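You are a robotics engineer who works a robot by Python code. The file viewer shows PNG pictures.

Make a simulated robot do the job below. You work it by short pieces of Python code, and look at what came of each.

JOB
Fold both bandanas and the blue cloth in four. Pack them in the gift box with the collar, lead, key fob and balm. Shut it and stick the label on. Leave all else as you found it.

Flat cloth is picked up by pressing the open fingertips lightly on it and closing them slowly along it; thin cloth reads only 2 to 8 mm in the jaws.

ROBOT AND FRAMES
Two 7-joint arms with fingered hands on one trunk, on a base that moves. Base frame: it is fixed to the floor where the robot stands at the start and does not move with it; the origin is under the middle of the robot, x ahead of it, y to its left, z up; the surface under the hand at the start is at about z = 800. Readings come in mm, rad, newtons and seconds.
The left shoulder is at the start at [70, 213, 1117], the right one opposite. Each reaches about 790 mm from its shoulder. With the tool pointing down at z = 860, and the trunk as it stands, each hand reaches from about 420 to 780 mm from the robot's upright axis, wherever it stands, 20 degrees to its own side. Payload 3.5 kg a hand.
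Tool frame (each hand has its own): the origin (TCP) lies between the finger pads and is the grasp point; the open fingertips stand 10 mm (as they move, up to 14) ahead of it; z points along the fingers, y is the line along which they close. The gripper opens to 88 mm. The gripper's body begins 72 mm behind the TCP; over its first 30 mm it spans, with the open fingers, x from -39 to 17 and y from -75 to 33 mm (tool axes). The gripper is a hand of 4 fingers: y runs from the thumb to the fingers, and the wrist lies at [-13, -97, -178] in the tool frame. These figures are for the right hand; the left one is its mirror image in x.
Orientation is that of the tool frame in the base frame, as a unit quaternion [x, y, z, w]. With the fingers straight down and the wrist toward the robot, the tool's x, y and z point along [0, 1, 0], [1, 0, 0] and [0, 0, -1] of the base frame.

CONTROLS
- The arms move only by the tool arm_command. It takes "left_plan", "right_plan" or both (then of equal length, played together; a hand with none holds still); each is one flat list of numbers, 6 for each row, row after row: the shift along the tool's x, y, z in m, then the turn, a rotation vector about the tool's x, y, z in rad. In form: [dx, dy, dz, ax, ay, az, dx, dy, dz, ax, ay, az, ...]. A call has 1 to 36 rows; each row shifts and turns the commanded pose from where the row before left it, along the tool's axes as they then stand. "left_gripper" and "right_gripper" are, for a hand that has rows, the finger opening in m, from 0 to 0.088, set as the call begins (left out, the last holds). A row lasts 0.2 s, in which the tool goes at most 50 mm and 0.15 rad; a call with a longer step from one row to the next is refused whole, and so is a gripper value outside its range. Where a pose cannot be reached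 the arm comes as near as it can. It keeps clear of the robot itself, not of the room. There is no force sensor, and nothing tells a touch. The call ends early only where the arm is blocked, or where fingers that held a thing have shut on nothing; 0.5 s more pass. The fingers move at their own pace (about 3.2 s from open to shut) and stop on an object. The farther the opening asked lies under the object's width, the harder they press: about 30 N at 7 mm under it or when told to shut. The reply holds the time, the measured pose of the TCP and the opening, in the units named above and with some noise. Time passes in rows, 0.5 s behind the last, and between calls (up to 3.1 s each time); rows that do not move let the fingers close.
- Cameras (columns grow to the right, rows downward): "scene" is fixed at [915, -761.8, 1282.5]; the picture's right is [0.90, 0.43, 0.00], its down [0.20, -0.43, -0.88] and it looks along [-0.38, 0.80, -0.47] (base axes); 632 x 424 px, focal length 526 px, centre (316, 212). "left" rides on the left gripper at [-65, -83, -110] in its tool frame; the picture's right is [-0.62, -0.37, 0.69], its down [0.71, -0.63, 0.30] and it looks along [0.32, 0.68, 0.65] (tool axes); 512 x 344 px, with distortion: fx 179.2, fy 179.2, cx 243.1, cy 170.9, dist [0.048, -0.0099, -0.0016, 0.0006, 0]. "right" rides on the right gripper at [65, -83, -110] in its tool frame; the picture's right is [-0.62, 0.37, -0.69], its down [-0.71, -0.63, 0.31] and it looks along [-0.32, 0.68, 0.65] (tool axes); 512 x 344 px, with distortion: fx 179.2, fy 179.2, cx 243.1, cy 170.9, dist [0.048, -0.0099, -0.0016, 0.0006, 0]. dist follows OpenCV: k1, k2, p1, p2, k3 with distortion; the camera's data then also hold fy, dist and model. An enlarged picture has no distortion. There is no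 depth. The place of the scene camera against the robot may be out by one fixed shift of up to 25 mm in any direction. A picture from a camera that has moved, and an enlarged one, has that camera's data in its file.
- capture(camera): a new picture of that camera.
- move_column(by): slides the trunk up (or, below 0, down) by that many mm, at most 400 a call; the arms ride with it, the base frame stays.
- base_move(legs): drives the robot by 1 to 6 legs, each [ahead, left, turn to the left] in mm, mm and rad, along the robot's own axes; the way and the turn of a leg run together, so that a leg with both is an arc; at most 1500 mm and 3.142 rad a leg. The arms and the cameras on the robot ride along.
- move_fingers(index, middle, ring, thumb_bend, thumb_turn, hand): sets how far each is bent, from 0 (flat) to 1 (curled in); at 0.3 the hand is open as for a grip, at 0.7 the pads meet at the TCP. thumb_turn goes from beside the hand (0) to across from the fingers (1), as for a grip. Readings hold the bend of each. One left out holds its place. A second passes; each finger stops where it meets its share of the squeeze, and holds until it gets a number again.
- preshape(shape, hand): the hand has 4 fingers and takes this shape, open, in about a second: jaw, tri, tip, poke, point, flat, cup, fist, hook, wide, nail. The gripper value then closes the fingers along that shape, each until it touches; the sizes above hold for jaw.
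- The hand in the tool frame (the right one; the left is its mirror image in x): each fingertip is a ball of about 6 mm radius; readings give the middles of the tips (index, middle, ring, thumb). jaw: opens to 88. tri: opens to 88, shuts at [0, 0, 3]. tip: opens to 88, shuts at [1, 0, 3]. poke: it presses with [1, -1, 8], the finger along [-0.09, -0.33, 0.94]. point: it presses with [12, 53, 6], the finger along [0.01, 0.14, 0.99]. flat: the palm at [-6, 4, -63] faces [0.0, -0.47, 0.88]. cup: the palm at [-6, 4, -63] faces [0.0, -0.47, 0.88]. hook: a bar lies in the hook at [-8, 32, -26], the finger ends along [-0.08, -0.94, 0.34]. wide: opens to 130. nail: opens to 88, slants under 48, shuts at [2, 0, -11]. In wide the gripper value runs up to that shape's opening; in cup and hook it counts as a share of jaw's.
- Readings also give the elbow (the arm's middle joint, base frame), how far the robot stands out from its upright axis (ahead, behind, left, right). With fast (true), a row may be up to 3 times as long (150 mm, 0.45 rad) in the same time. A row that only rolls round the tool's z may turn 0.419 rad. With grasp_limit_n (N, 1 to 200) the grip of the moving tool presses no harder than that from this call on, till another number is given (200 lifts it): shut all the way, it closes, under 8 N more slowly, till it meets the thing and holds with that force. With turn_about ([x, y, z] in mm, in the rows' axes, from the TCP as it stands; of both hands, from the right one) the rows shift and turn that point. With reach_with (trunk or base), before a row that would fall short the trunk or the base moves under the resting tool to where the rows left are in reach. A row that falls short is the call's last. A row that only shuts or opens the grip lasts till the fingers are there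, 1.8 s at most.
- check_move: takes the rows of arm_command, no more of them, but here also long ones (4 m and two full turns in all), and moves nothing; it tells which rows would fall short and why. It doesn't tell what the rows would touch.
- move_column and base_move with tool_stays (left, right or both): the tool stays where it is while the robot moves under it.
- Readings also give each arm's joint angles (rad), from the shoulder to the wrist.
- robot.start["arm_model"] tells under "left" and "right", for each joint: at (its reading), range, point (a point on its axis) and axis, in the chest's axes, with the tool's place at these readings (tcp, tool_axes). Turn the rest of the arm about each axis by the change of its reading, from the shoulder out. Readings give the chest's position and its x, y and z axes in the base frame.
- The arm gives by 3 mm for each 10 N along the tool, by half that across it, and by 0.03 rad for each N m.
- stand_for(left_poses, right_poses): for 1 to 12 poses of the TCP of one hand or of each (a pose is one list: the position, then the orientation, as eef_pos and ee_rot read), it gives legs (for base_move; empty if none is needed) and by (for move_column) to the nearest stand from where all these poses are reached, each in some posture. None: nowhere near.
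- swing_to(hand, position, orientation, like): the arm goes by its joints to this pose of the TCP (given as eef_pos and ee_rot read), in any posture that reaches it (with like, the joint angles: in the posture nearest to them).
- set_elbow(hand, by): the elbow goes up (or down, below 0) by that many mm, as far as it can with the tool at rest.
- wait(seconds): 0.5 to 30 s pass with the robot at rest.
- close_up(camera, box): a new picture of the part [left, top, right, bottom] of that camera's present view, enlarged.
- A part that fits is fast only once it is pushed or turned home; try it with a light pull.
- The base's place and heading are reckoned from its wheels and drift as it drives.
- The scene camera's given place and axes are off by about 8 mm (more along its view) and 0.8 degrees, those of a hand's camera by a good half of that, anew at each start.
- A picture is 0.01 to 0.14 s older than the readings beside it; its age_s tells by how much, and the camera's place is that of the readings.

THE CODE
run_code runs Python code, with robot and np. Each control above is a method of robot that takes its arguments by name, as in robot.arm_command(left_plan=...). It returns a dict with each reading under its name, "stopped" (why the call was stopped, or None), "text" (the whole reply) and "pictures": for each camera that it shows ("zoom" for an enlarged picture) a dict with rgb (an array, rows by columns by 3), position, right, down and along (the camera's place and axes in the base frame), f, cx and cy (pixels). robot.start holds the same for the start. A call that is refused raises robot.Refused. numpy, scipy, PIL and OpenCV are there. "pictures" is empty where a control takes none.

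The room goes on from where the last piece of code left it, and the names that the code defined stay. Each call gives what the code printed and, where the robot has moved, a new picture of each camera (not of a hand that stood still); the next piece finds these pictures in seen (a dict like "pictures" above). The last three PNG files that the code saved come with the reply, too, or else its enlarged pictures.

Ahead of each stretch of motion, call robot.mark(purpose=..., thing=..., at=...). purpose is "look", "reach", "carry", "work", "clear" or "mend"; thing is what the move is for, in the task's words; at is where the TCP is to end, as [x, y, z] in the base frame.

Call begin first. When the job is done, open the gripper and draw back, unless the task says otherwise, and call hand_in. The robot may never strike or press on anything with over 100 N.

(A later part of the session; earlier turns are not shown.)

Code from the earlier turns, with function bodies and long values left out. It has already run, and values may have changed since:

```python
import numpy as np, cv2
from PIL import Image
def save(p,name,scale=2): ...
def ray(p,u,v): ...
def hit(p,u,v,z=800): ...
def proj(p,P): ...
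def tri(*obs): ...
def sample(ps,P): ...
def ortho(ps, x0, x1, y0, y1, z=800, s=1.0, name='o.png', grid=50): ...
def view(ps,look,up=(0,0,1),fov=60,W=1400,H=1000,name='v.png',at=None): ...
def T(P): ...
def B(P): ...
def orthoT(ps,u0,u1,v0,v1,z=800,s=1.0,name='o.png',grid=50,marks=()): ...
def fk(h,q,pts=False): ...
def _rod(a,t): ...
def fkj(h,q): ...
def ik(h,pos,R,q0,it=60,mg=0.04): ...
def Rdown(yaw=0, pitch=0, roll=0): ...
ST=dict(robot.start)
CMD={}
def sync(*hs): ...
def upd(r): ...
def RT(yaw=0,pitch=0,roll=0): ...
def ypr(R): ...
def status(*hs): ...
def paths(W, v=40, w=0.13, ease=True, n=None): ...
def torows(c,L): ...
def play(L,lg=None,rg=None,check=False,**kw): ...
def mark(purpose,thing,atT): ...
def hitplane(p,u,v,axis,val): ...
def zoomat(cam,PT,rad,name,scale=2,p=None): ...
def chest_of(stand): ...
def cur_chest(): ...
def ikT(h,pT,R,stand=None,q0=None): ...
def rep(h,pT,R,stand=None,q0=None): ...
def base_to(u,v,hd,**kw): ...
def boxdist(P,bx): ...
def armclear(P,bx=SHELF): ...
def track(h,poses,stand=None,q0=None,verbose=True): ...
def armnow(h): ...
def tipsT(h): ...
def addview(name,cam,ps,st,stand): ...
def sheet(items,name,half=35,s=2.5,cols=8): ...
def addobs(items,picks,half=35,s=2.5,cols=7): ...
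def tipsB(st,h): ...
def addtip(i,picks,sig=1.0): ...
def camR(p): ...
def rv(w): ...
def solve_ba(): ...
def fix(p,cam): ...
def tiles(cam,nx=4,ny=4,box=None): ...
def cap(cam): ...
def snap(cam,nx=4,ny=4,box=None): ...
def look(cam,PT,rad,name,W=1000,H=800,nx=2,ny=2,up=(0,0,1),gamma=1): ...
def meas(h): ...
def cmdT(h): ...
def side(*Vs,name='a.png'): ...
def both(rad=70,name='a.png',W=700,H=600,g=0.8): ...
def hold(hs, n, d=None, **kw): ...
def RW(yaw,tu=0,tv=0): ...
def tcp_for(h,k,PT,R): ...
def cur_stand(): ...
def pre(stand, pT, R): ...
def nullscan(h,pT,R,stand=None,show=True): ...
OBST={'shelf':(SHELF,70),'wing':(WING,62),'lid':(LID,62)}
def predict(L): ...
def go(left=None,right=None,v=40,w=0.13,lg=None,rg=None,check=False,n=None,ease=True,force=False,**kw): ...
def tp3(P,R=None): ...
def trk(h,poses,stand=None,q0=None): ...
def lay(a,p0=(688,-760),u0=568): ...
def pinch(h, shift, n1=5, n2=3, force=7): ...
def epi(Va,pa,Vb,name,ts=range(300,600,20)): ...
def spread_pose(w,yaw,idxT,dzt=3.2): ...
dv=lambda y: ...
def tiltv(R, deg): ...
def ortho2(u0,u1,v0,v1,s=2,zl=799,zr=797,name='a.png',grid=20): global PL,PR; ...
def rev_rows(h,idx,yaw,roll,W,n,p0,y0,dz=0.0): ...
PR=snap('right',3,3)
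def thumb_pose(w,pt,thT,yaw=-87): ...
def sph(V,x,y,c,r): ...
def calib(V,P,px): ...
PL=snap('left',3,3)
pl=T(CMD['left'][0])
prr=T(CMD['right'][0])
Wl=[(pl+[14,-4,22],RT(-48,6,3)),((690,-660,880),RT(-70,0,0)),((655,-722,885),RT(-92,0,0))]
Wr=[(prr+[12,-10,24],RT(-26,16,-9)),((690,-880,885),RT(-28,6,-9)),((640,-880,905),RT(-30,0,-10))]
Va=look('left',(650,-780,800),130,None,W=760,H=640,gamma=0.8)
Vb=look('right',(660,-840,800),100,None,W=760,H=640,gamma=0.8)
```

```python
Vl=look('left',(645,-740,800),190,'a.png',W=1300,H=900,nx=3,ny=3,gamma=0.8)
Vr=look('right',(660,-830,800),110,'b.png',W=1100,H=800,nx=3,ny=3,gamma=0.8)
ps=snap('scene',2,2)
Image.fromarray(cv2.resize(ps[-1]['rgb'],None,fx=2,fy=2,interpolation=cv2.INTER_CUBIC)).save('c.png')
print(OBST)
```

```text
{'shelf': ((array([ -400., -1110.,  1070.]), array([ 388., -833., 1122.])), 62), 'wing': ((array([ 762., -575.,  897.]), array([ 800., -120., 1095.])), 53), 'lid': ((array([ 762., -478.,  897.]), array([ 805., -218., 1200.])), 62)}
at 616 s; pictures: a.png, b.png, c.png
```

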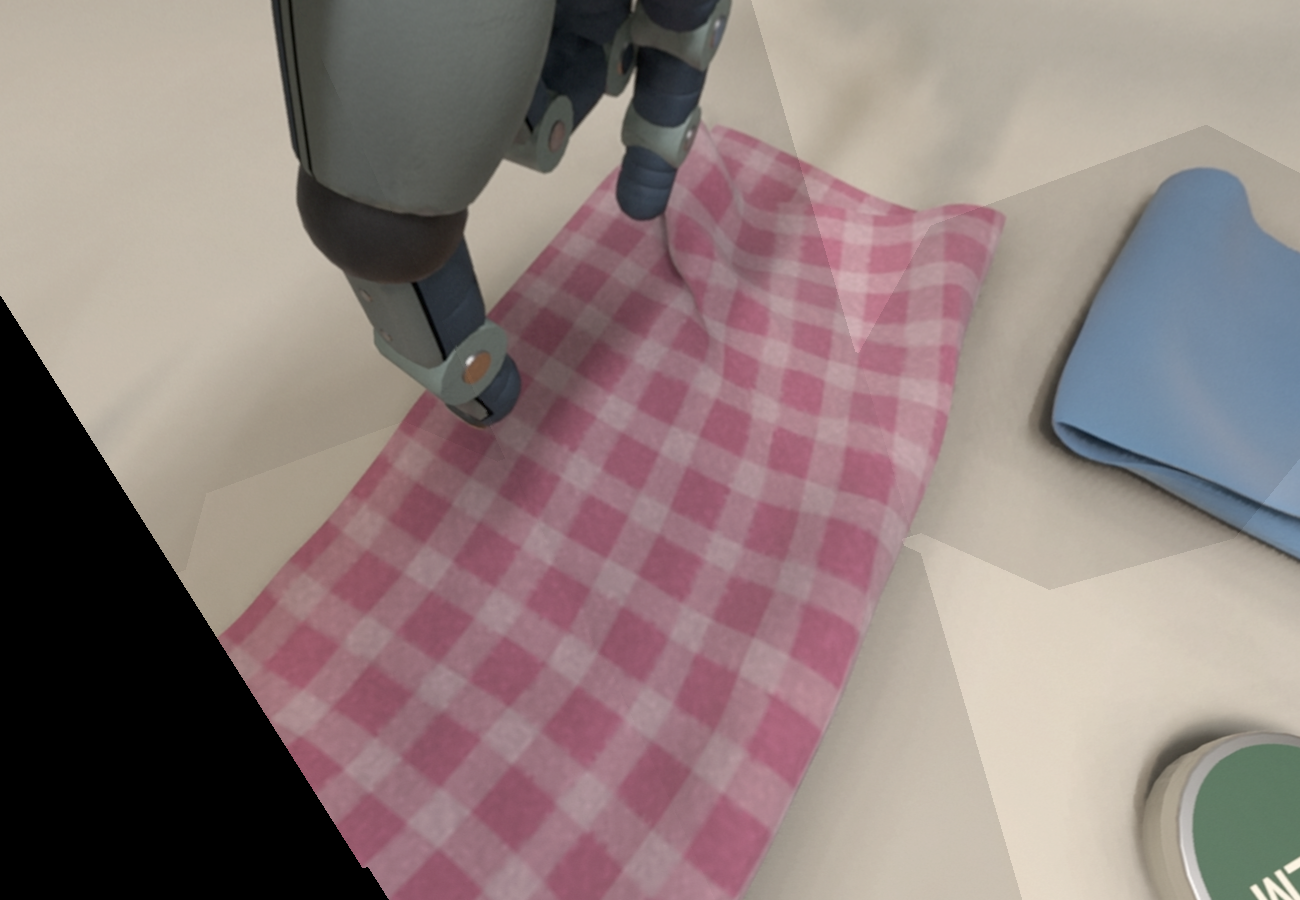

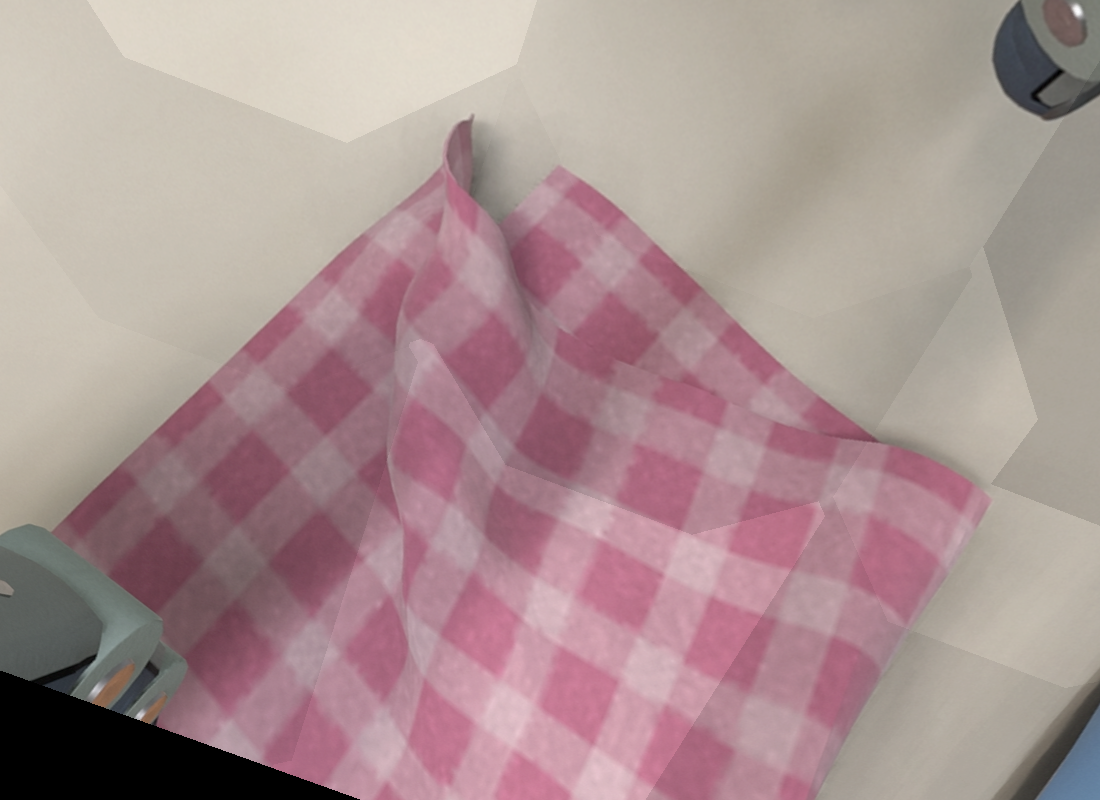

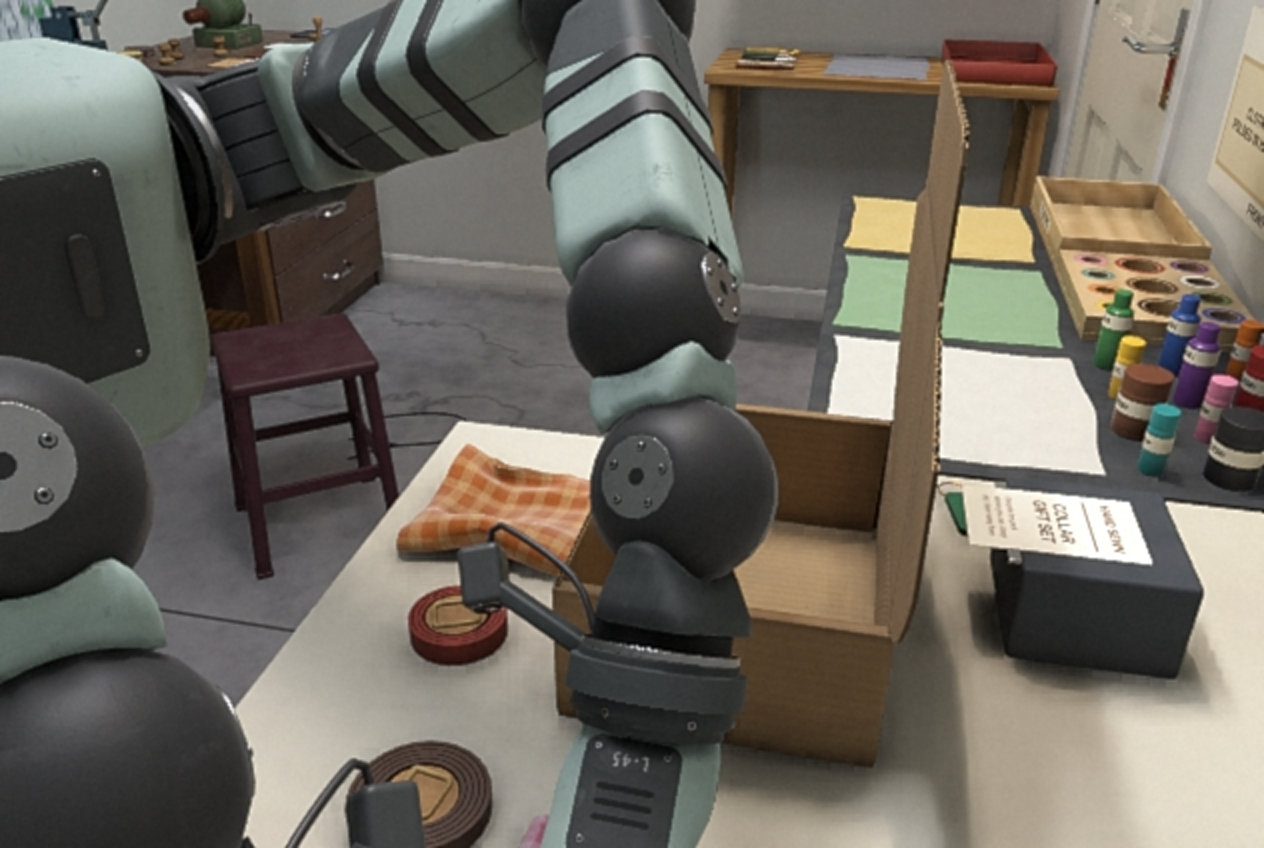

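```python
X,res=tri((Vl,700,122),(Vr,472,116));print('top corner',T(X),res)
X,res=tri((Vl,716,127),(Vr,560,167));print('bottom corner',T(X),res)
X,res=tri((Vl,1005,212),(Vr,990,498));print('crease end',T(X),res)
a=orthoT(PL,555,740,-900,-570,z=799,s=4.5,name=None,grid=0)
def enh(a):
    g=a.astype(float);lo,hi=np.percentile(g[g.sum(2)>30],[2,98]);return np.clip((g-lo)/(hi-lo)*255,0,255).astype(np.uint8)
orthoT(PL,555,740,-900,-570,z=799,s=4.5,name='a.png',grid=50)
orthoT(PR,555,740,-900,-720,z=797,s=5,name='b.png',grid=50)
```

```text
top corner [ 696.3 -860.8  818.8] [8.8, 8.8]
bottom corner [ 687.4 -869.8  808.1] [1.6, 1.6]
crease end [ 582.2 -856.1  822.9] [1.8, 1.8]
at 616 s; pictures: a.png, b.png
```

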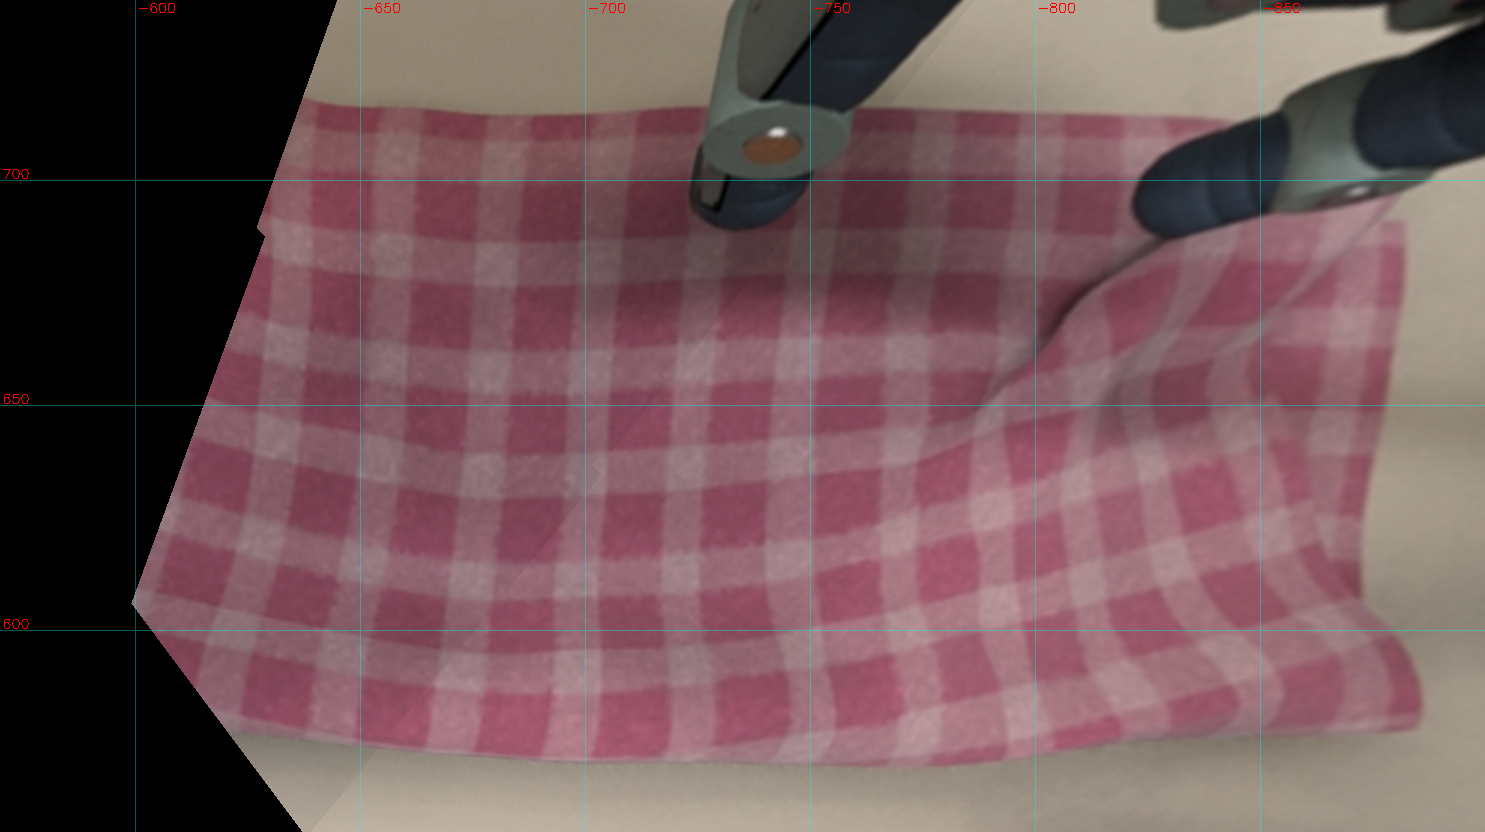

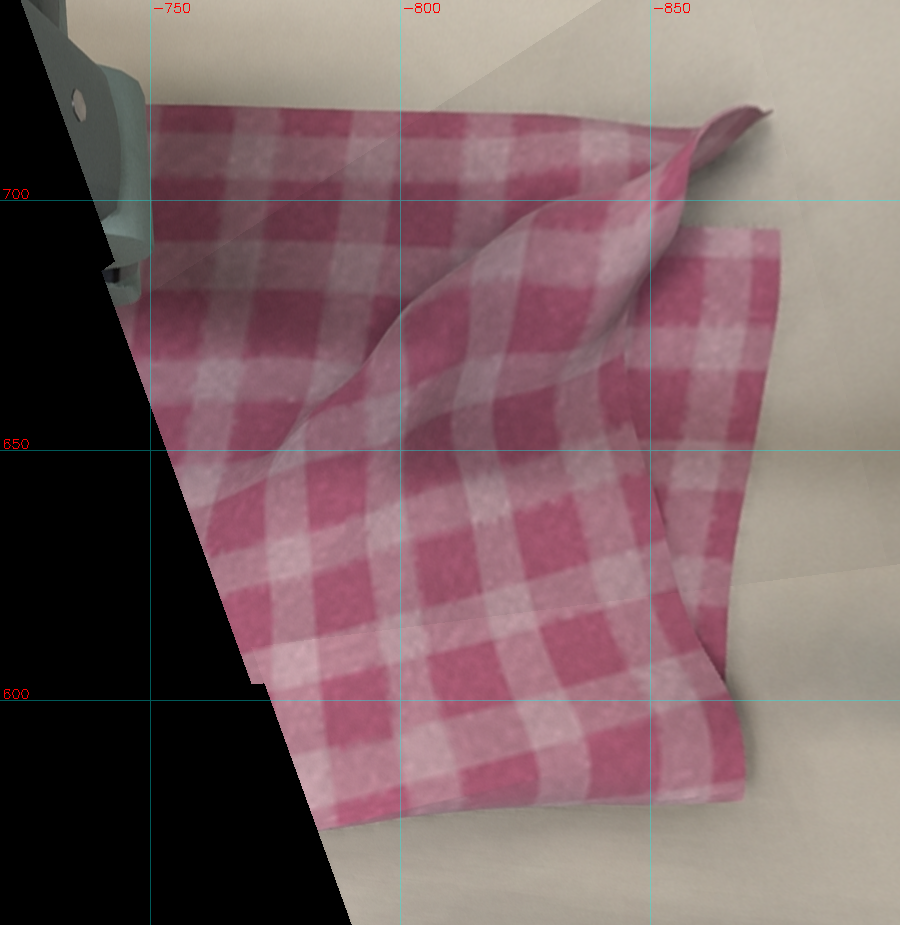

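```python
print('left fold')
q=trk('left',[((650,-600,850),RT(-90)),((648,-600,807),RT(-90)),((648,-640,890),RT(-90)),((648,-730,915),RT(-90)),((648,-820,815),RT(-90)),((648,-750,850),RT(-90)),((648,-750,806),RT(-90)),((648,-740,1015),RT(-90))])
print('right park')
q=trk('right',[((600,-950,930),RT(-30,0,-10)),((560,-940,930),RT(-45,0,-10)),((486,-808,880),RT(-88)),((486,-808,805),RT(-88)),((486,-808,1010),RT(-88))])
print('right at SP')
SPz=(60,-420,-5,1099)
q=trk('right',[((520,-640,1015),RT(-60)),((560,-560,1015),RT(0)),((660,-330,1015),RT(90)),((668,-270,905),RT(90)),((668,-375,820),RT(90))],stand=SPz,q0=q)
```

```text
left fold
   l [ 650 -600  850] [-90.  -0.   0.] OK q 2.08 0.54 0.71 1.82 0.25 -0.18 -1.34 elb [ 599. -279. 1207.] j5 [ 650. -458. 1083.] {'shelf': 340, 'wing': 97, 'lid': 103} cam [ 585. -517.  960.]
   l [ 648 -600  807] [-90.  -0.   0.] OK q 1.97 0.52 0.68 1.79 0.19 -0.11 -1.39 elb [ 608. -289. 1180.] j5 [ 653. -459. 1041.] {'shelf': 414, 'wing': 100, 'lid': 103} cam [ 583. -517.  917.]
   l [ 648 -640  890] [-90.  -0.   0.] OK q 2.12 0.44 0.78 1.75 0.30 -0.25 -1.23 elb [ 591. -306. 1225.] j5 [ 644. -496. 1120.] {'shelf': 377, 'wing': 102, 'lid': 105} cam [ 583. -557. 1000.]
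   l [ 648 -730  915] [-90.  -0.   0.] OK q 2.06 0.18 0.88 1.44 0.34 -0.36 -1.13 elb [ 578. -384. 1221.] j5 [ 637. -584. 1140.] {'shelf': 320, 'wing': 102, 'lid': 122} cam [ 583. -647. 1025.]
   l [ 648 -820  815] [-90.  -0.   0.] OK q 1.71 -0.17 0.81 0.87 0.29 -0.44 -1.16 elb [ 550. -483. 1119.] j5 [ 632. -674. 1038.] {'shelf': 293, 'wing': 121, 'lid': 153} cam [ 583. -737.  925.]
   l [ 648 -750  850] [-90.  -0.   0.] OK q 1.90 0.10 0.84 1.32 0.29 -0.30 -1.17 elb [ 583. -413. 1177.] j5 [ 641. -605. 1078.] {'shelf': 299, 'wing': 124, 'lid': 153} cam [ 583. -667.  960.]
   l [ 648 -750  806] [-90.  -0.   0.] OK q 1.81 0.08 0.81 1.27 0.25 -0.26 -1.20 elb [ 586. -421. 1148.] j5 [ 643. -606. 1036.] {'shelf': 323, 'wing': 122, 'lid': 151} cam [ 583. -667.  916.]
   l [ 648 -740 1015] [-90.  -0.   0.] OK q 2.22 0.15 0.94 1.33 0.43 -0.58 -1.07 elb [ 552. -384. 1264.] j5 [ 626. -592. 1230.] {'shelf': 313, 'wing': 122, 'lid': 151} cam [ 583. -657. 1125.]
right park
   r [ 600 -950  930] [-30.  -0. -10.] OK q 2.35 0.28 0.36 1.61 0.57 -0.04 -0.33 elb [ 303. -839. 1282.] j5 [ 491. -853. 1162.] {'shelf': 89, 'wing': 317, 'lid': 390} cam [ 570. -837. 1027.]
   r [ 560 -940  930] [-45.  -0. -10.] OK q 2.41 0.25 0.39 1.75 0.76 -0.01 -0.02 elb [ 300. -826. 1295.] j5 [ 480. -820. 1164.] {'shelf': 89, 'wing': 379, 'lid': 443} cam [ 560. -823. 1027.]
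   r [ 486 -808  880] [-88.  -0.   0.] OK q 2.32 0.01 0.69 2.06 1.17 -0.17 1.23 elb [ 351. -763. 1283.] j5 [ 457. -666. 1112.] {'shelf': 89, 'wing': 319, 'lid': 358} cam [ 548. -723.  990.]
   r [ 486 -808  805] [-88.  -0.   0.] OK q 2.10 -0.06 0.61 1.98 1.13 -0.02 1.31 elb [ 388. -762. 1227.] j5 [ 467. -668. 1040.] {'shelf': 113, 'wing': 309, 'lid': 351} cam [ 548. -723.  915.]
   r [ 486 -808 1010] [-88.  -0.   0.] OK q 2.65 0.08 0.77 2.00 1.26 -0.47 0.96 elb [ 277. -748. 1350.] j5 [ 441. -659. 1228.] {'shelf': 121, 'wing': 312, 'lid': 353} cam [ 548. -723. 1120.]
right at SP
   r [ 520 -640 1015] [-60.  -0.   0.] OK q 2.61 0.08 0.70 1.89 1.21 -0.40 0.77 elb [ 274. -657. 1344.] j5 [ 415. -523. 1234.] {'shelf': 194, 'wing': 290, 'lid': 306} cam [ 535. -536. 1125.]
   r [ 560 -560 1015] [ 0. -0.  0.] OK q 2.60 0.29 0.74 1.95 0.73 -0.12 -0.09 elb [ 268. -715. 1337.] j5 [ 413. -572. 1245.] {'shelf': 180, 'wing': 271, 'lid': 282} cam [ 477. -495. 1125.]
   r [ 660 -330 1015] [90. -0.  0.] NO 22/22 q 1.77 -0.36 0.70 0.07 0.01 -1.45 -1.20 elb [ 383. -560. 1181.] j5 [ 586. -468. 1194.] {'shelf': 179, 'wing': 124, 'lid': 112} cam [ 595. -413. 1125.]
   r [ 668 -270  905] [90. -0.  0.] NO 113/113 q 1.77 -0.36 0.92 0.52 0.66 -1.14 -1.80 elb [ 388. -542. 1129.] j5 [ 585. -445. 1091.] {'shelf': 196, 'wing': 119, 'lid': 114} cam [ 603. -353. 1015.]
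   r [ 668 -375  820] [90. -0.  0.] NO 89/23 q 1.55 -0.25 0.64 0.38 -0.01 -1.06 -1.44 elb [ 381. -542. 1033.] j5 [ 597. -490. 1010.] {'shelf': 196, 'wing': 93, 'lid': 93} cam [ 603. -458.  930.]
at 616 s; pictures: none, as the robot has not moved
```

```python
mark('reach','pink bandana',(650,-603,845))
Lw=[((650,-603,845),RT(-90,0,0))];Rw=[((595,-958,930),RT(-35,0,-10))]
go(left=Lw,right=Rw,v=40,check=True)
go(left=Lw,right=Rw,v=40)
status()
PL=snap('left',3,3)
orthoT(PL,555,740,-760,-540,z=799,s=4.5,name='a.png',grid=20)
Vl=look('left',(648,-600,800),100,'b.png',W=1100,H=850,nx=3,ny=3,gamma=0.8)
print(tipsT('left'))
```

```text
left {'shelf': 342, 'wing': 96, 'lid': 105} ik miss 0
right {'shelf': 91, 'wing': 318, 'lid': 391} ik miss 0
5 rows: every row is in reach
left T [ 649.1 -603.8  845.4] ypr [-90.4   0.2  -0.1] w 40.8 err [-0.9 -0.8  0.4] elb [ 598.2 -280.9 1203.9] q [2.06, 0.54, 0.71, 1.83, 0.24, -0.16, -1.35]
right T [ 596.  -959.3  931.1] ypr [-34.8   0.2 -10.1] w 41.2 err [ 1.  -1.3  1.1] elb [ 303.9 -834.8 1283. ] q [2.35, 0.26, 0.36, 1.6, 0.62, -0.05, -0.26]
t 617.7 stopped None base T [ 165.3 -453.3] -26.4 chest z 1098.9
[[ 649.  -631.5  842.2]
 [ 656.  -600.9  885.3]
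 [ 669.7 -597.8  891.3]
 [ 648.4 -575.3  842.1]]
at 618 s; pictures: scene, right, left, a.png, b.png
```

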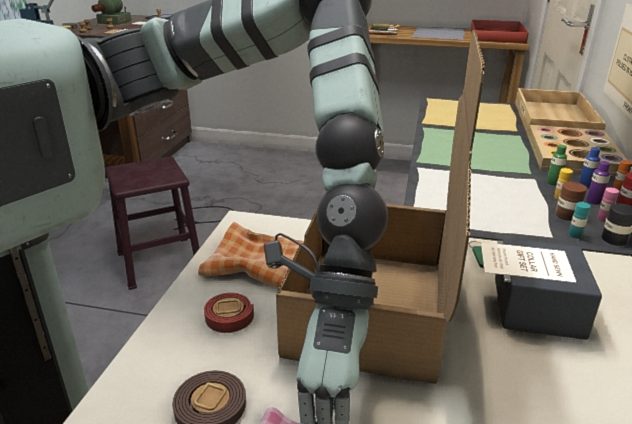

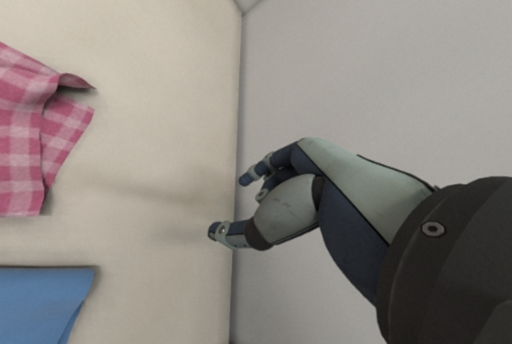

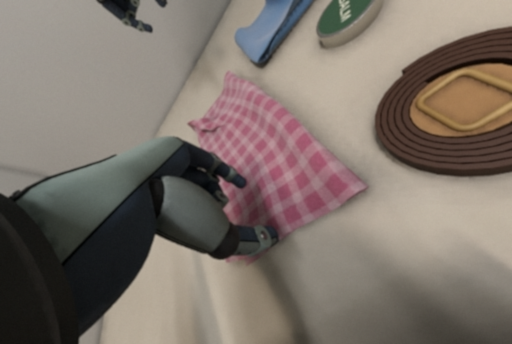

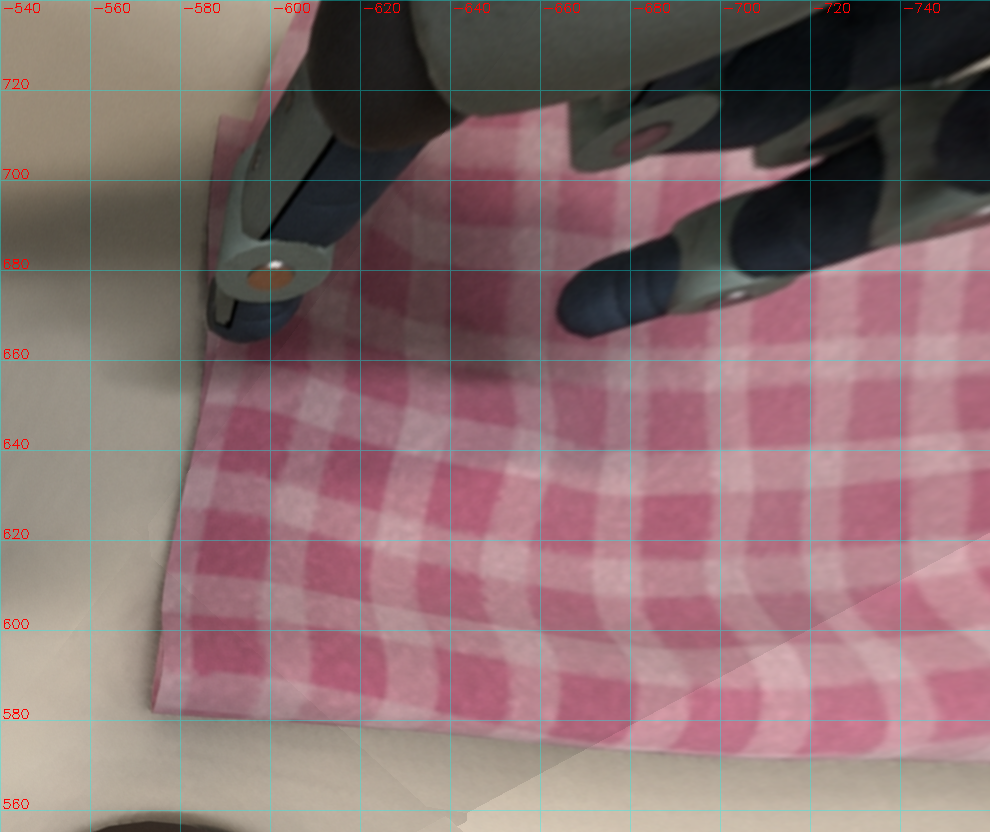

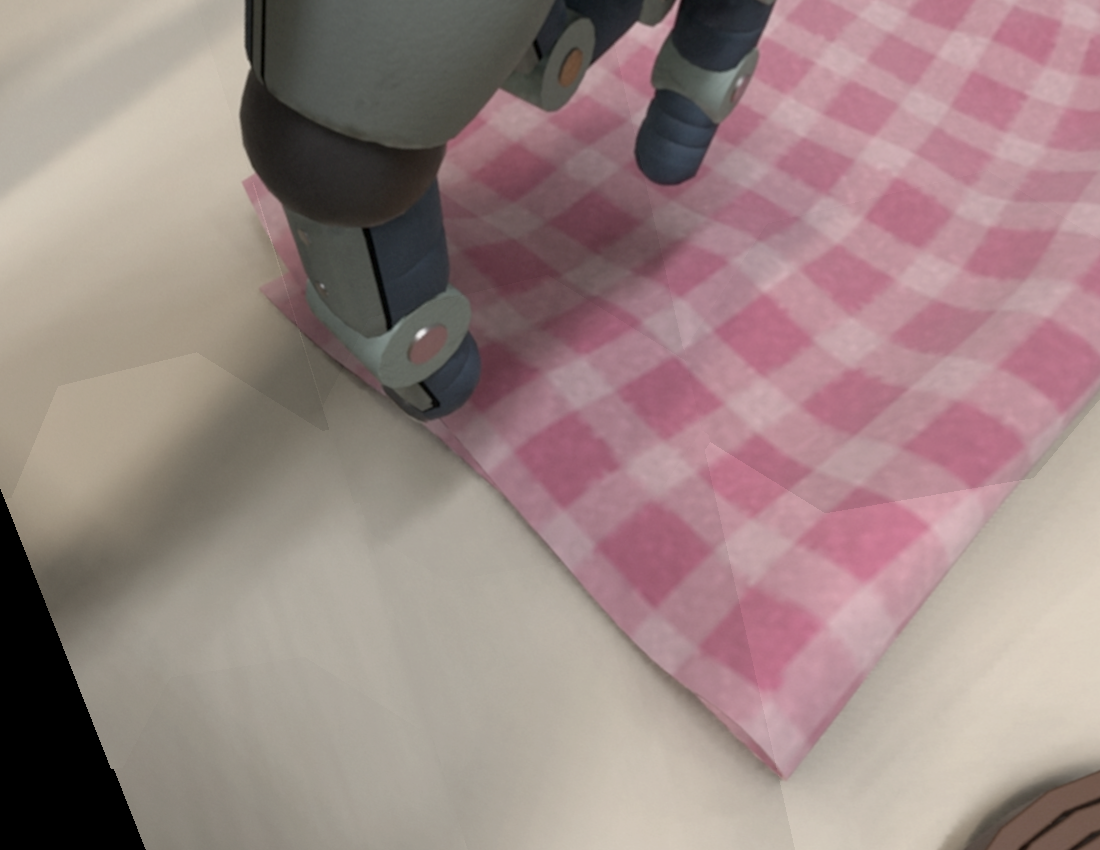

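```python
Rg=RT(-92,1.0,0)
mark('reach','pink bandana',(651,-603,806))
go(left=[((651,-603,816),Rg),((651,-603,806),Rg)],v=[22,6])
status();print(tipsT('left'))
Vl=look('left',(650,-600,802),70,'b.png',W=1100,H=850,nx=3,ny=3,gamma=0.8)
```

```text
left T [ 650.  -604.8  808.8] ypr [-92.3   1.    0. ] w 42.0 err [-1.  -1.8  2.8] elb [ 606.  -290.7 1180. ] q [1.96, 0.52, 0.68, 1.77, 0.17, -0.14, -1.42]
right T [ 595.4 -958.6  931.7] ypr [-34.8   0.3 -10.2] w 41.2 err [ 0.4 -0.6  1.7] elb [ 303.9 -834.8 1283. ] q [2.35, 0.26, 0.36, 1.6, 0.62, -0.05, -0.25]
t 618.7 stopped None base T [ 165.3 -453.3] -26.4 chest z 1098.9
[[ 649.  -632.6  806. ]
 [ 656.9 -601.6  848.7]
 [ 670.7 -598.8  854.6]
 [ 651.4 -575.8  804.8]]
at 619 s; pictures: scene, left, b.png
```

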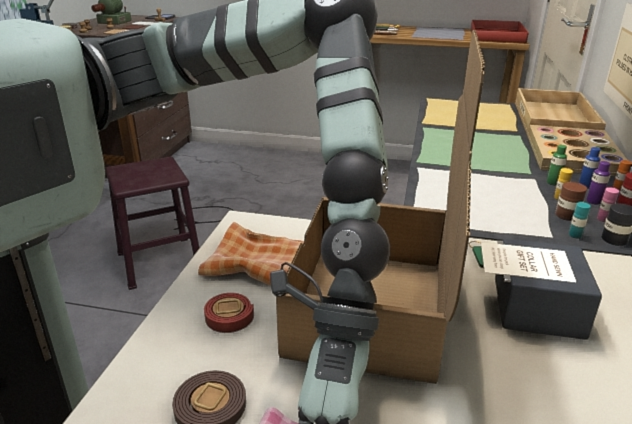

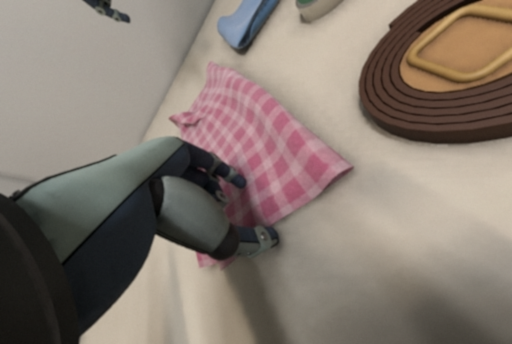

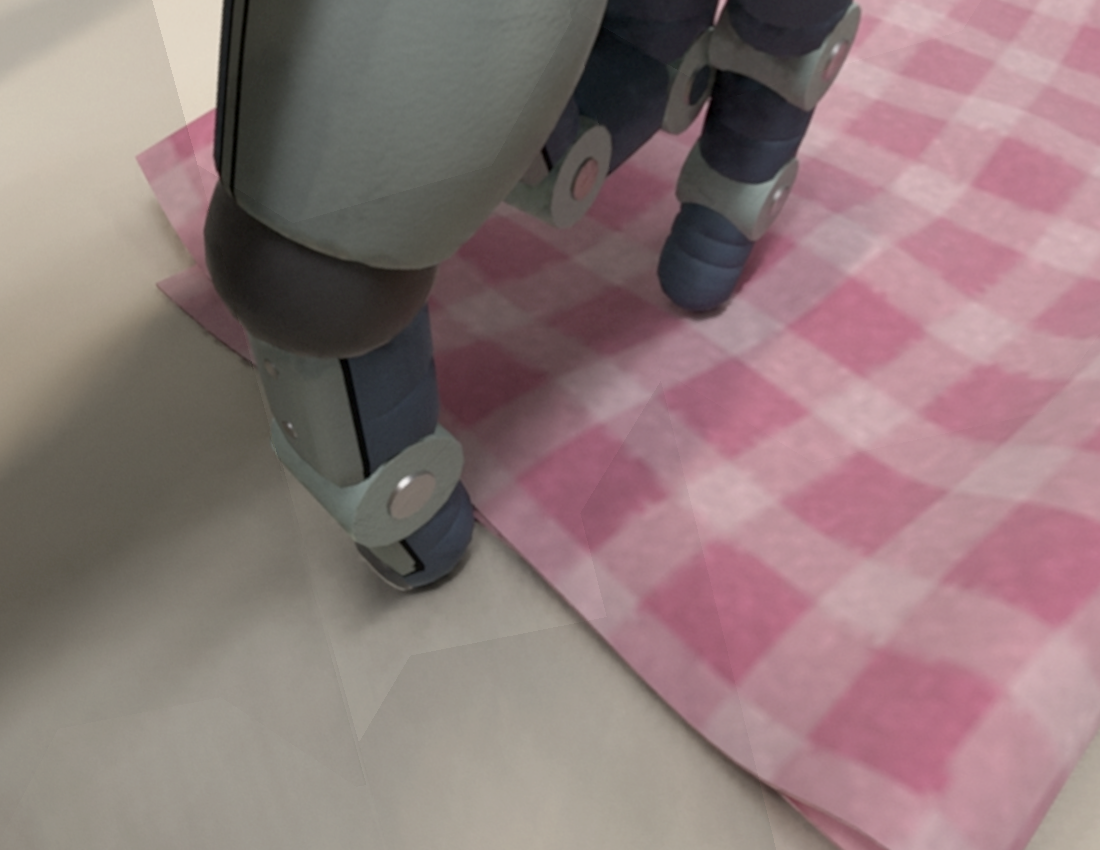

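```python
mark('work','pink bandana',(650,-622,807))
pinch('left',np.r_[19*dv(-92)[:2],1.0],n1=9,n2=4,force=8)
status();print(tipsT('left'))
Vl=look('left',T(meas('left')[0]),70,'b.png',W=1100,H=850,nx=3,ny=3,gamma=0.8)
Vr=look('right',T(meas('left')[0]),90,'a.png',W=900,H=700,nx=2,ny=2,gamma=0.8)
```

```text
left T [ 648.9 -623.4  809.2] ypr [-92.3   1.   -0.1] w 0.0 err [-1.5 -1.4  2.2] elb [ 606.7 -306.6 1177.9] q [1.95, 0.46, 0.7, 1.73, 0.17, -0.14, -1.39]
right T [ 595.7 -958.7  931.3] ypr [-34.8   0.2 -10.1] w 41.2 err [ 0.7 -0.7  1.3] elb [ 304. -834. 1283.] q [2.35, 0.26, 0.36, 1.6, 0.62, -0.05, -0.26]
t 621.7 stopped None base T [ 165.3 -453.3] -26.4 chest z 1098.7
[[ 644.1 -625.6  805.4]
 [ 655.3 -619.3  855. ]
 [ 670.2 -617.5  860. ]
 [ 650.4 -617.   804.9]]
at 622 s; pictures: scene, left, b.png, a.png
```

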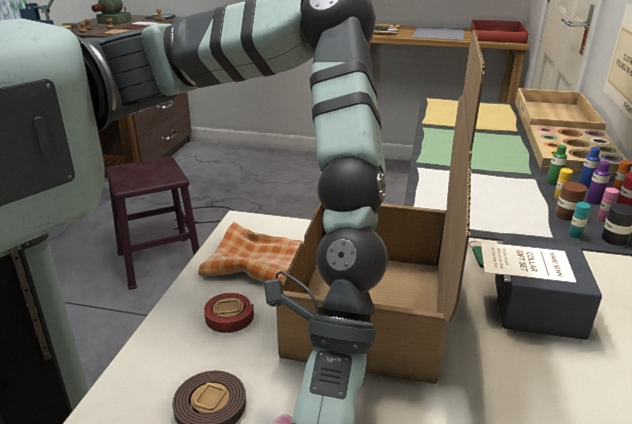

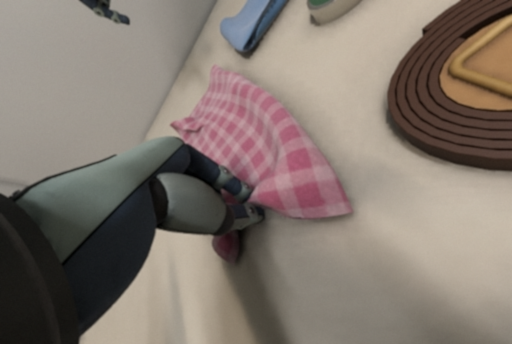

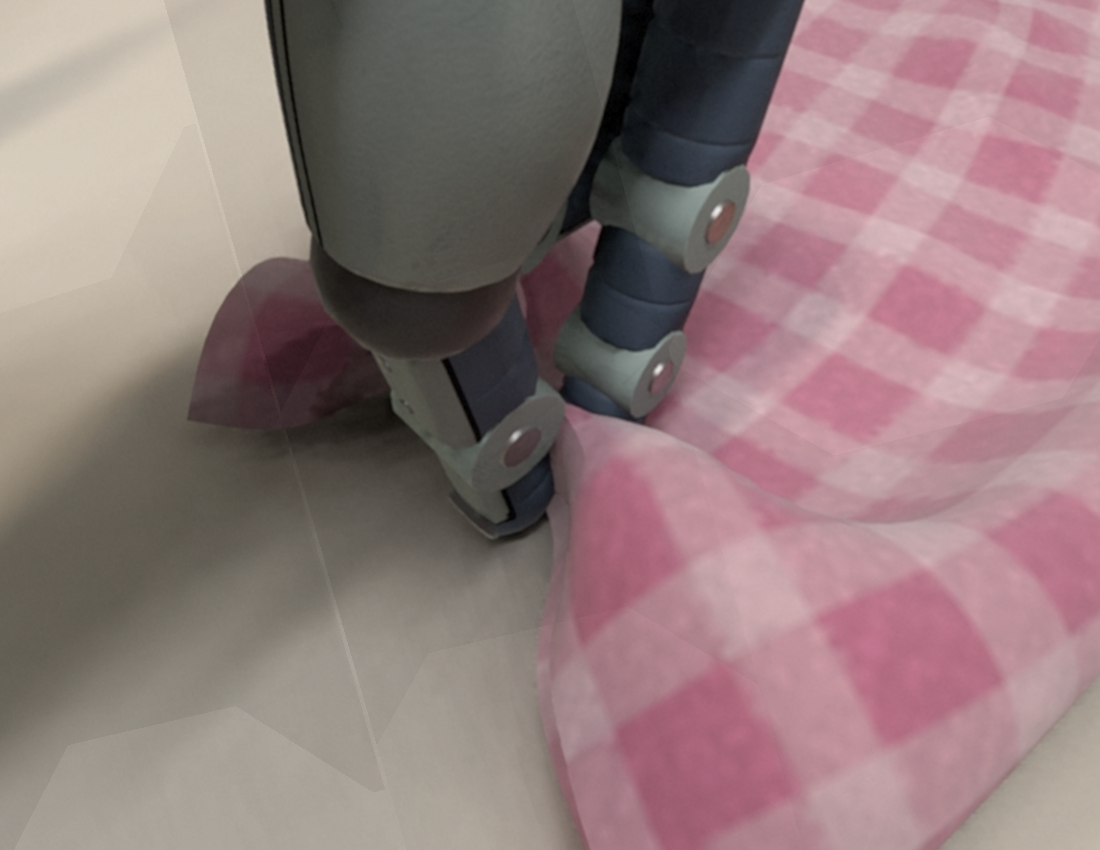

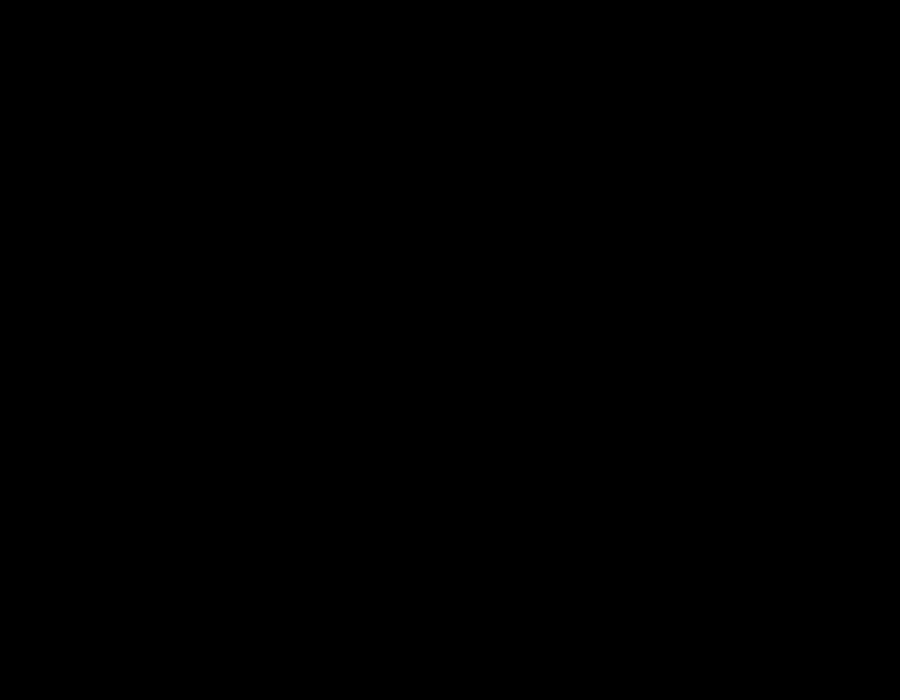

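```python
mark('work','pink bandana',(649,-824,817))
Rg=RT(-91,0,0)
go(left=[((650,-632,840),Rg),((650,-665,880),Rg),((649,-725,900),RT(-90,0,0))],v=22)
status();print(tipsT('left'))
Vl=look('left',(650,-725,840),130,'b.png',W=1100,H=850,nx=3,ny=3,gamma=0.8)
Image.fromarray(cv2.resize(cap('right')['rgb'],None,fx=2,fy=2,interpolation=cv2.INTER_CUBIC)).save('a.png')
```

```text
left T [ 647.6 -726.6  901.9] ypr [-90.3   0.2  -0. ] w 0.0 err [-1.4 -1.6  1.9] elb [ 579.3 -379.9 1218. ] q [2.05, 0.2, 0.87, 1.48, 0.32, -0.32, -1.14]
right T [ 595.6 -959.   931.1] ypr [-34.8   0.2 -10.1] w 41.2 err [ 0.6 -1.   1.1] elb [ 304.2 -835.  1283. ] q [2.35, 0.26, 0.36, 1.6, 0.62, -0.05, -0.25]
t 624.0 stopped None base T [ 165.3 -453.3] -26.4 chest z 1099.5
[[ 644.6 -729.7  897. ]
 [ 654.5 -724.5  951.6]
 [ 669.3 -723.1  956.6]
 [ 649.1 -717.9  899.3]]
at 624 s; pictures: scene, left, b.png, a.png
```

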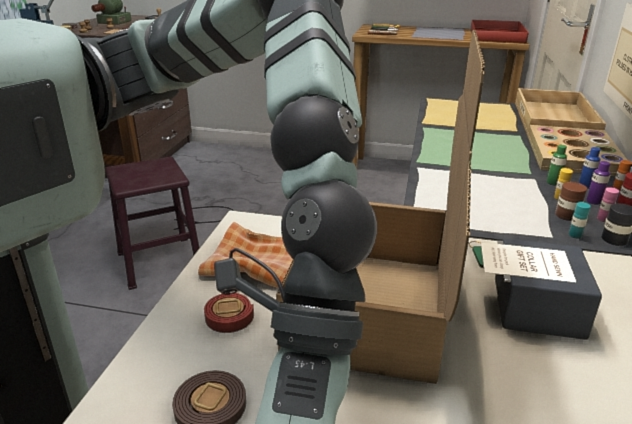

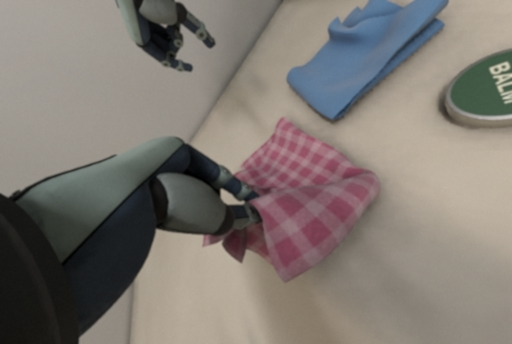

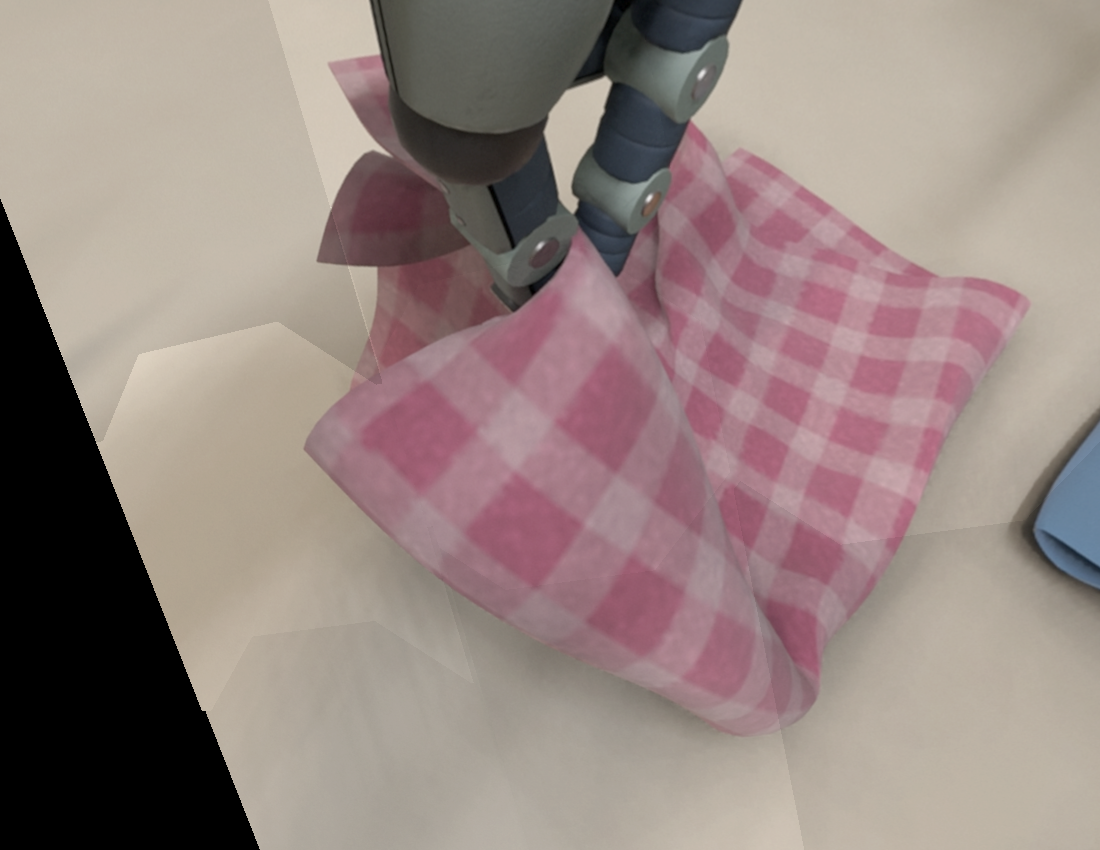

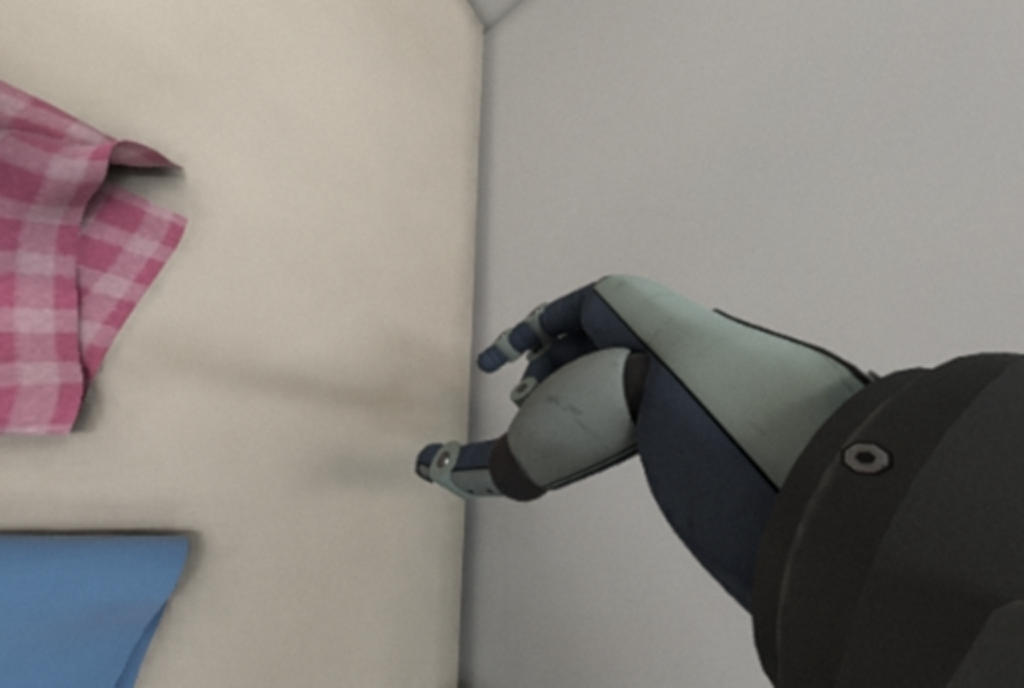

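```python
Rg=RT(-90,0,0)
go(left=[((648,-775,885),Rg),((647,-812,850),Rg),((647,-824,820),Rg)],v=20)
status();print(tipsT('left'))
Vl=look('left',(648,-790,810),130,'b.png',W=1100,H=850,nx=3,ny=3,gamma=0.8)
ortho2(540,760,-920,-680,3)
```

```text
left T [ 645.  -824.8  822.6] ypr [-90.1   0.2  -0. ] w 0.0 err [-2.  -0.8  2.6] elb [ 548.4 -482.6 1130.1] q [1.75, -0.16, 0.81, 0.91, 0.27, -0.42, -1.13]
right T [ 595.6 -959.6  930.8] ypr [-34.8   0.2 -10.1] w 41.2 err [ 0.6 -1.6  0.8] elb [ 304.2 -835.  1283. ] q [2.35, 0.26, 0.36, 1.61, 0.62, -0.05, -0.25]
t 626.5 stopped None base T [ 165.3 -453.3] -26.4 chest z 1099.3
[[ 642.  -828.   817.7]
 [ 651.8 -822.7  872.3]
 [ 666.6 -821.3  877.3]
 [ 646.4 -816.2  820. ]]
at 627 s; pictures: scene, left, b.png, a.png
```

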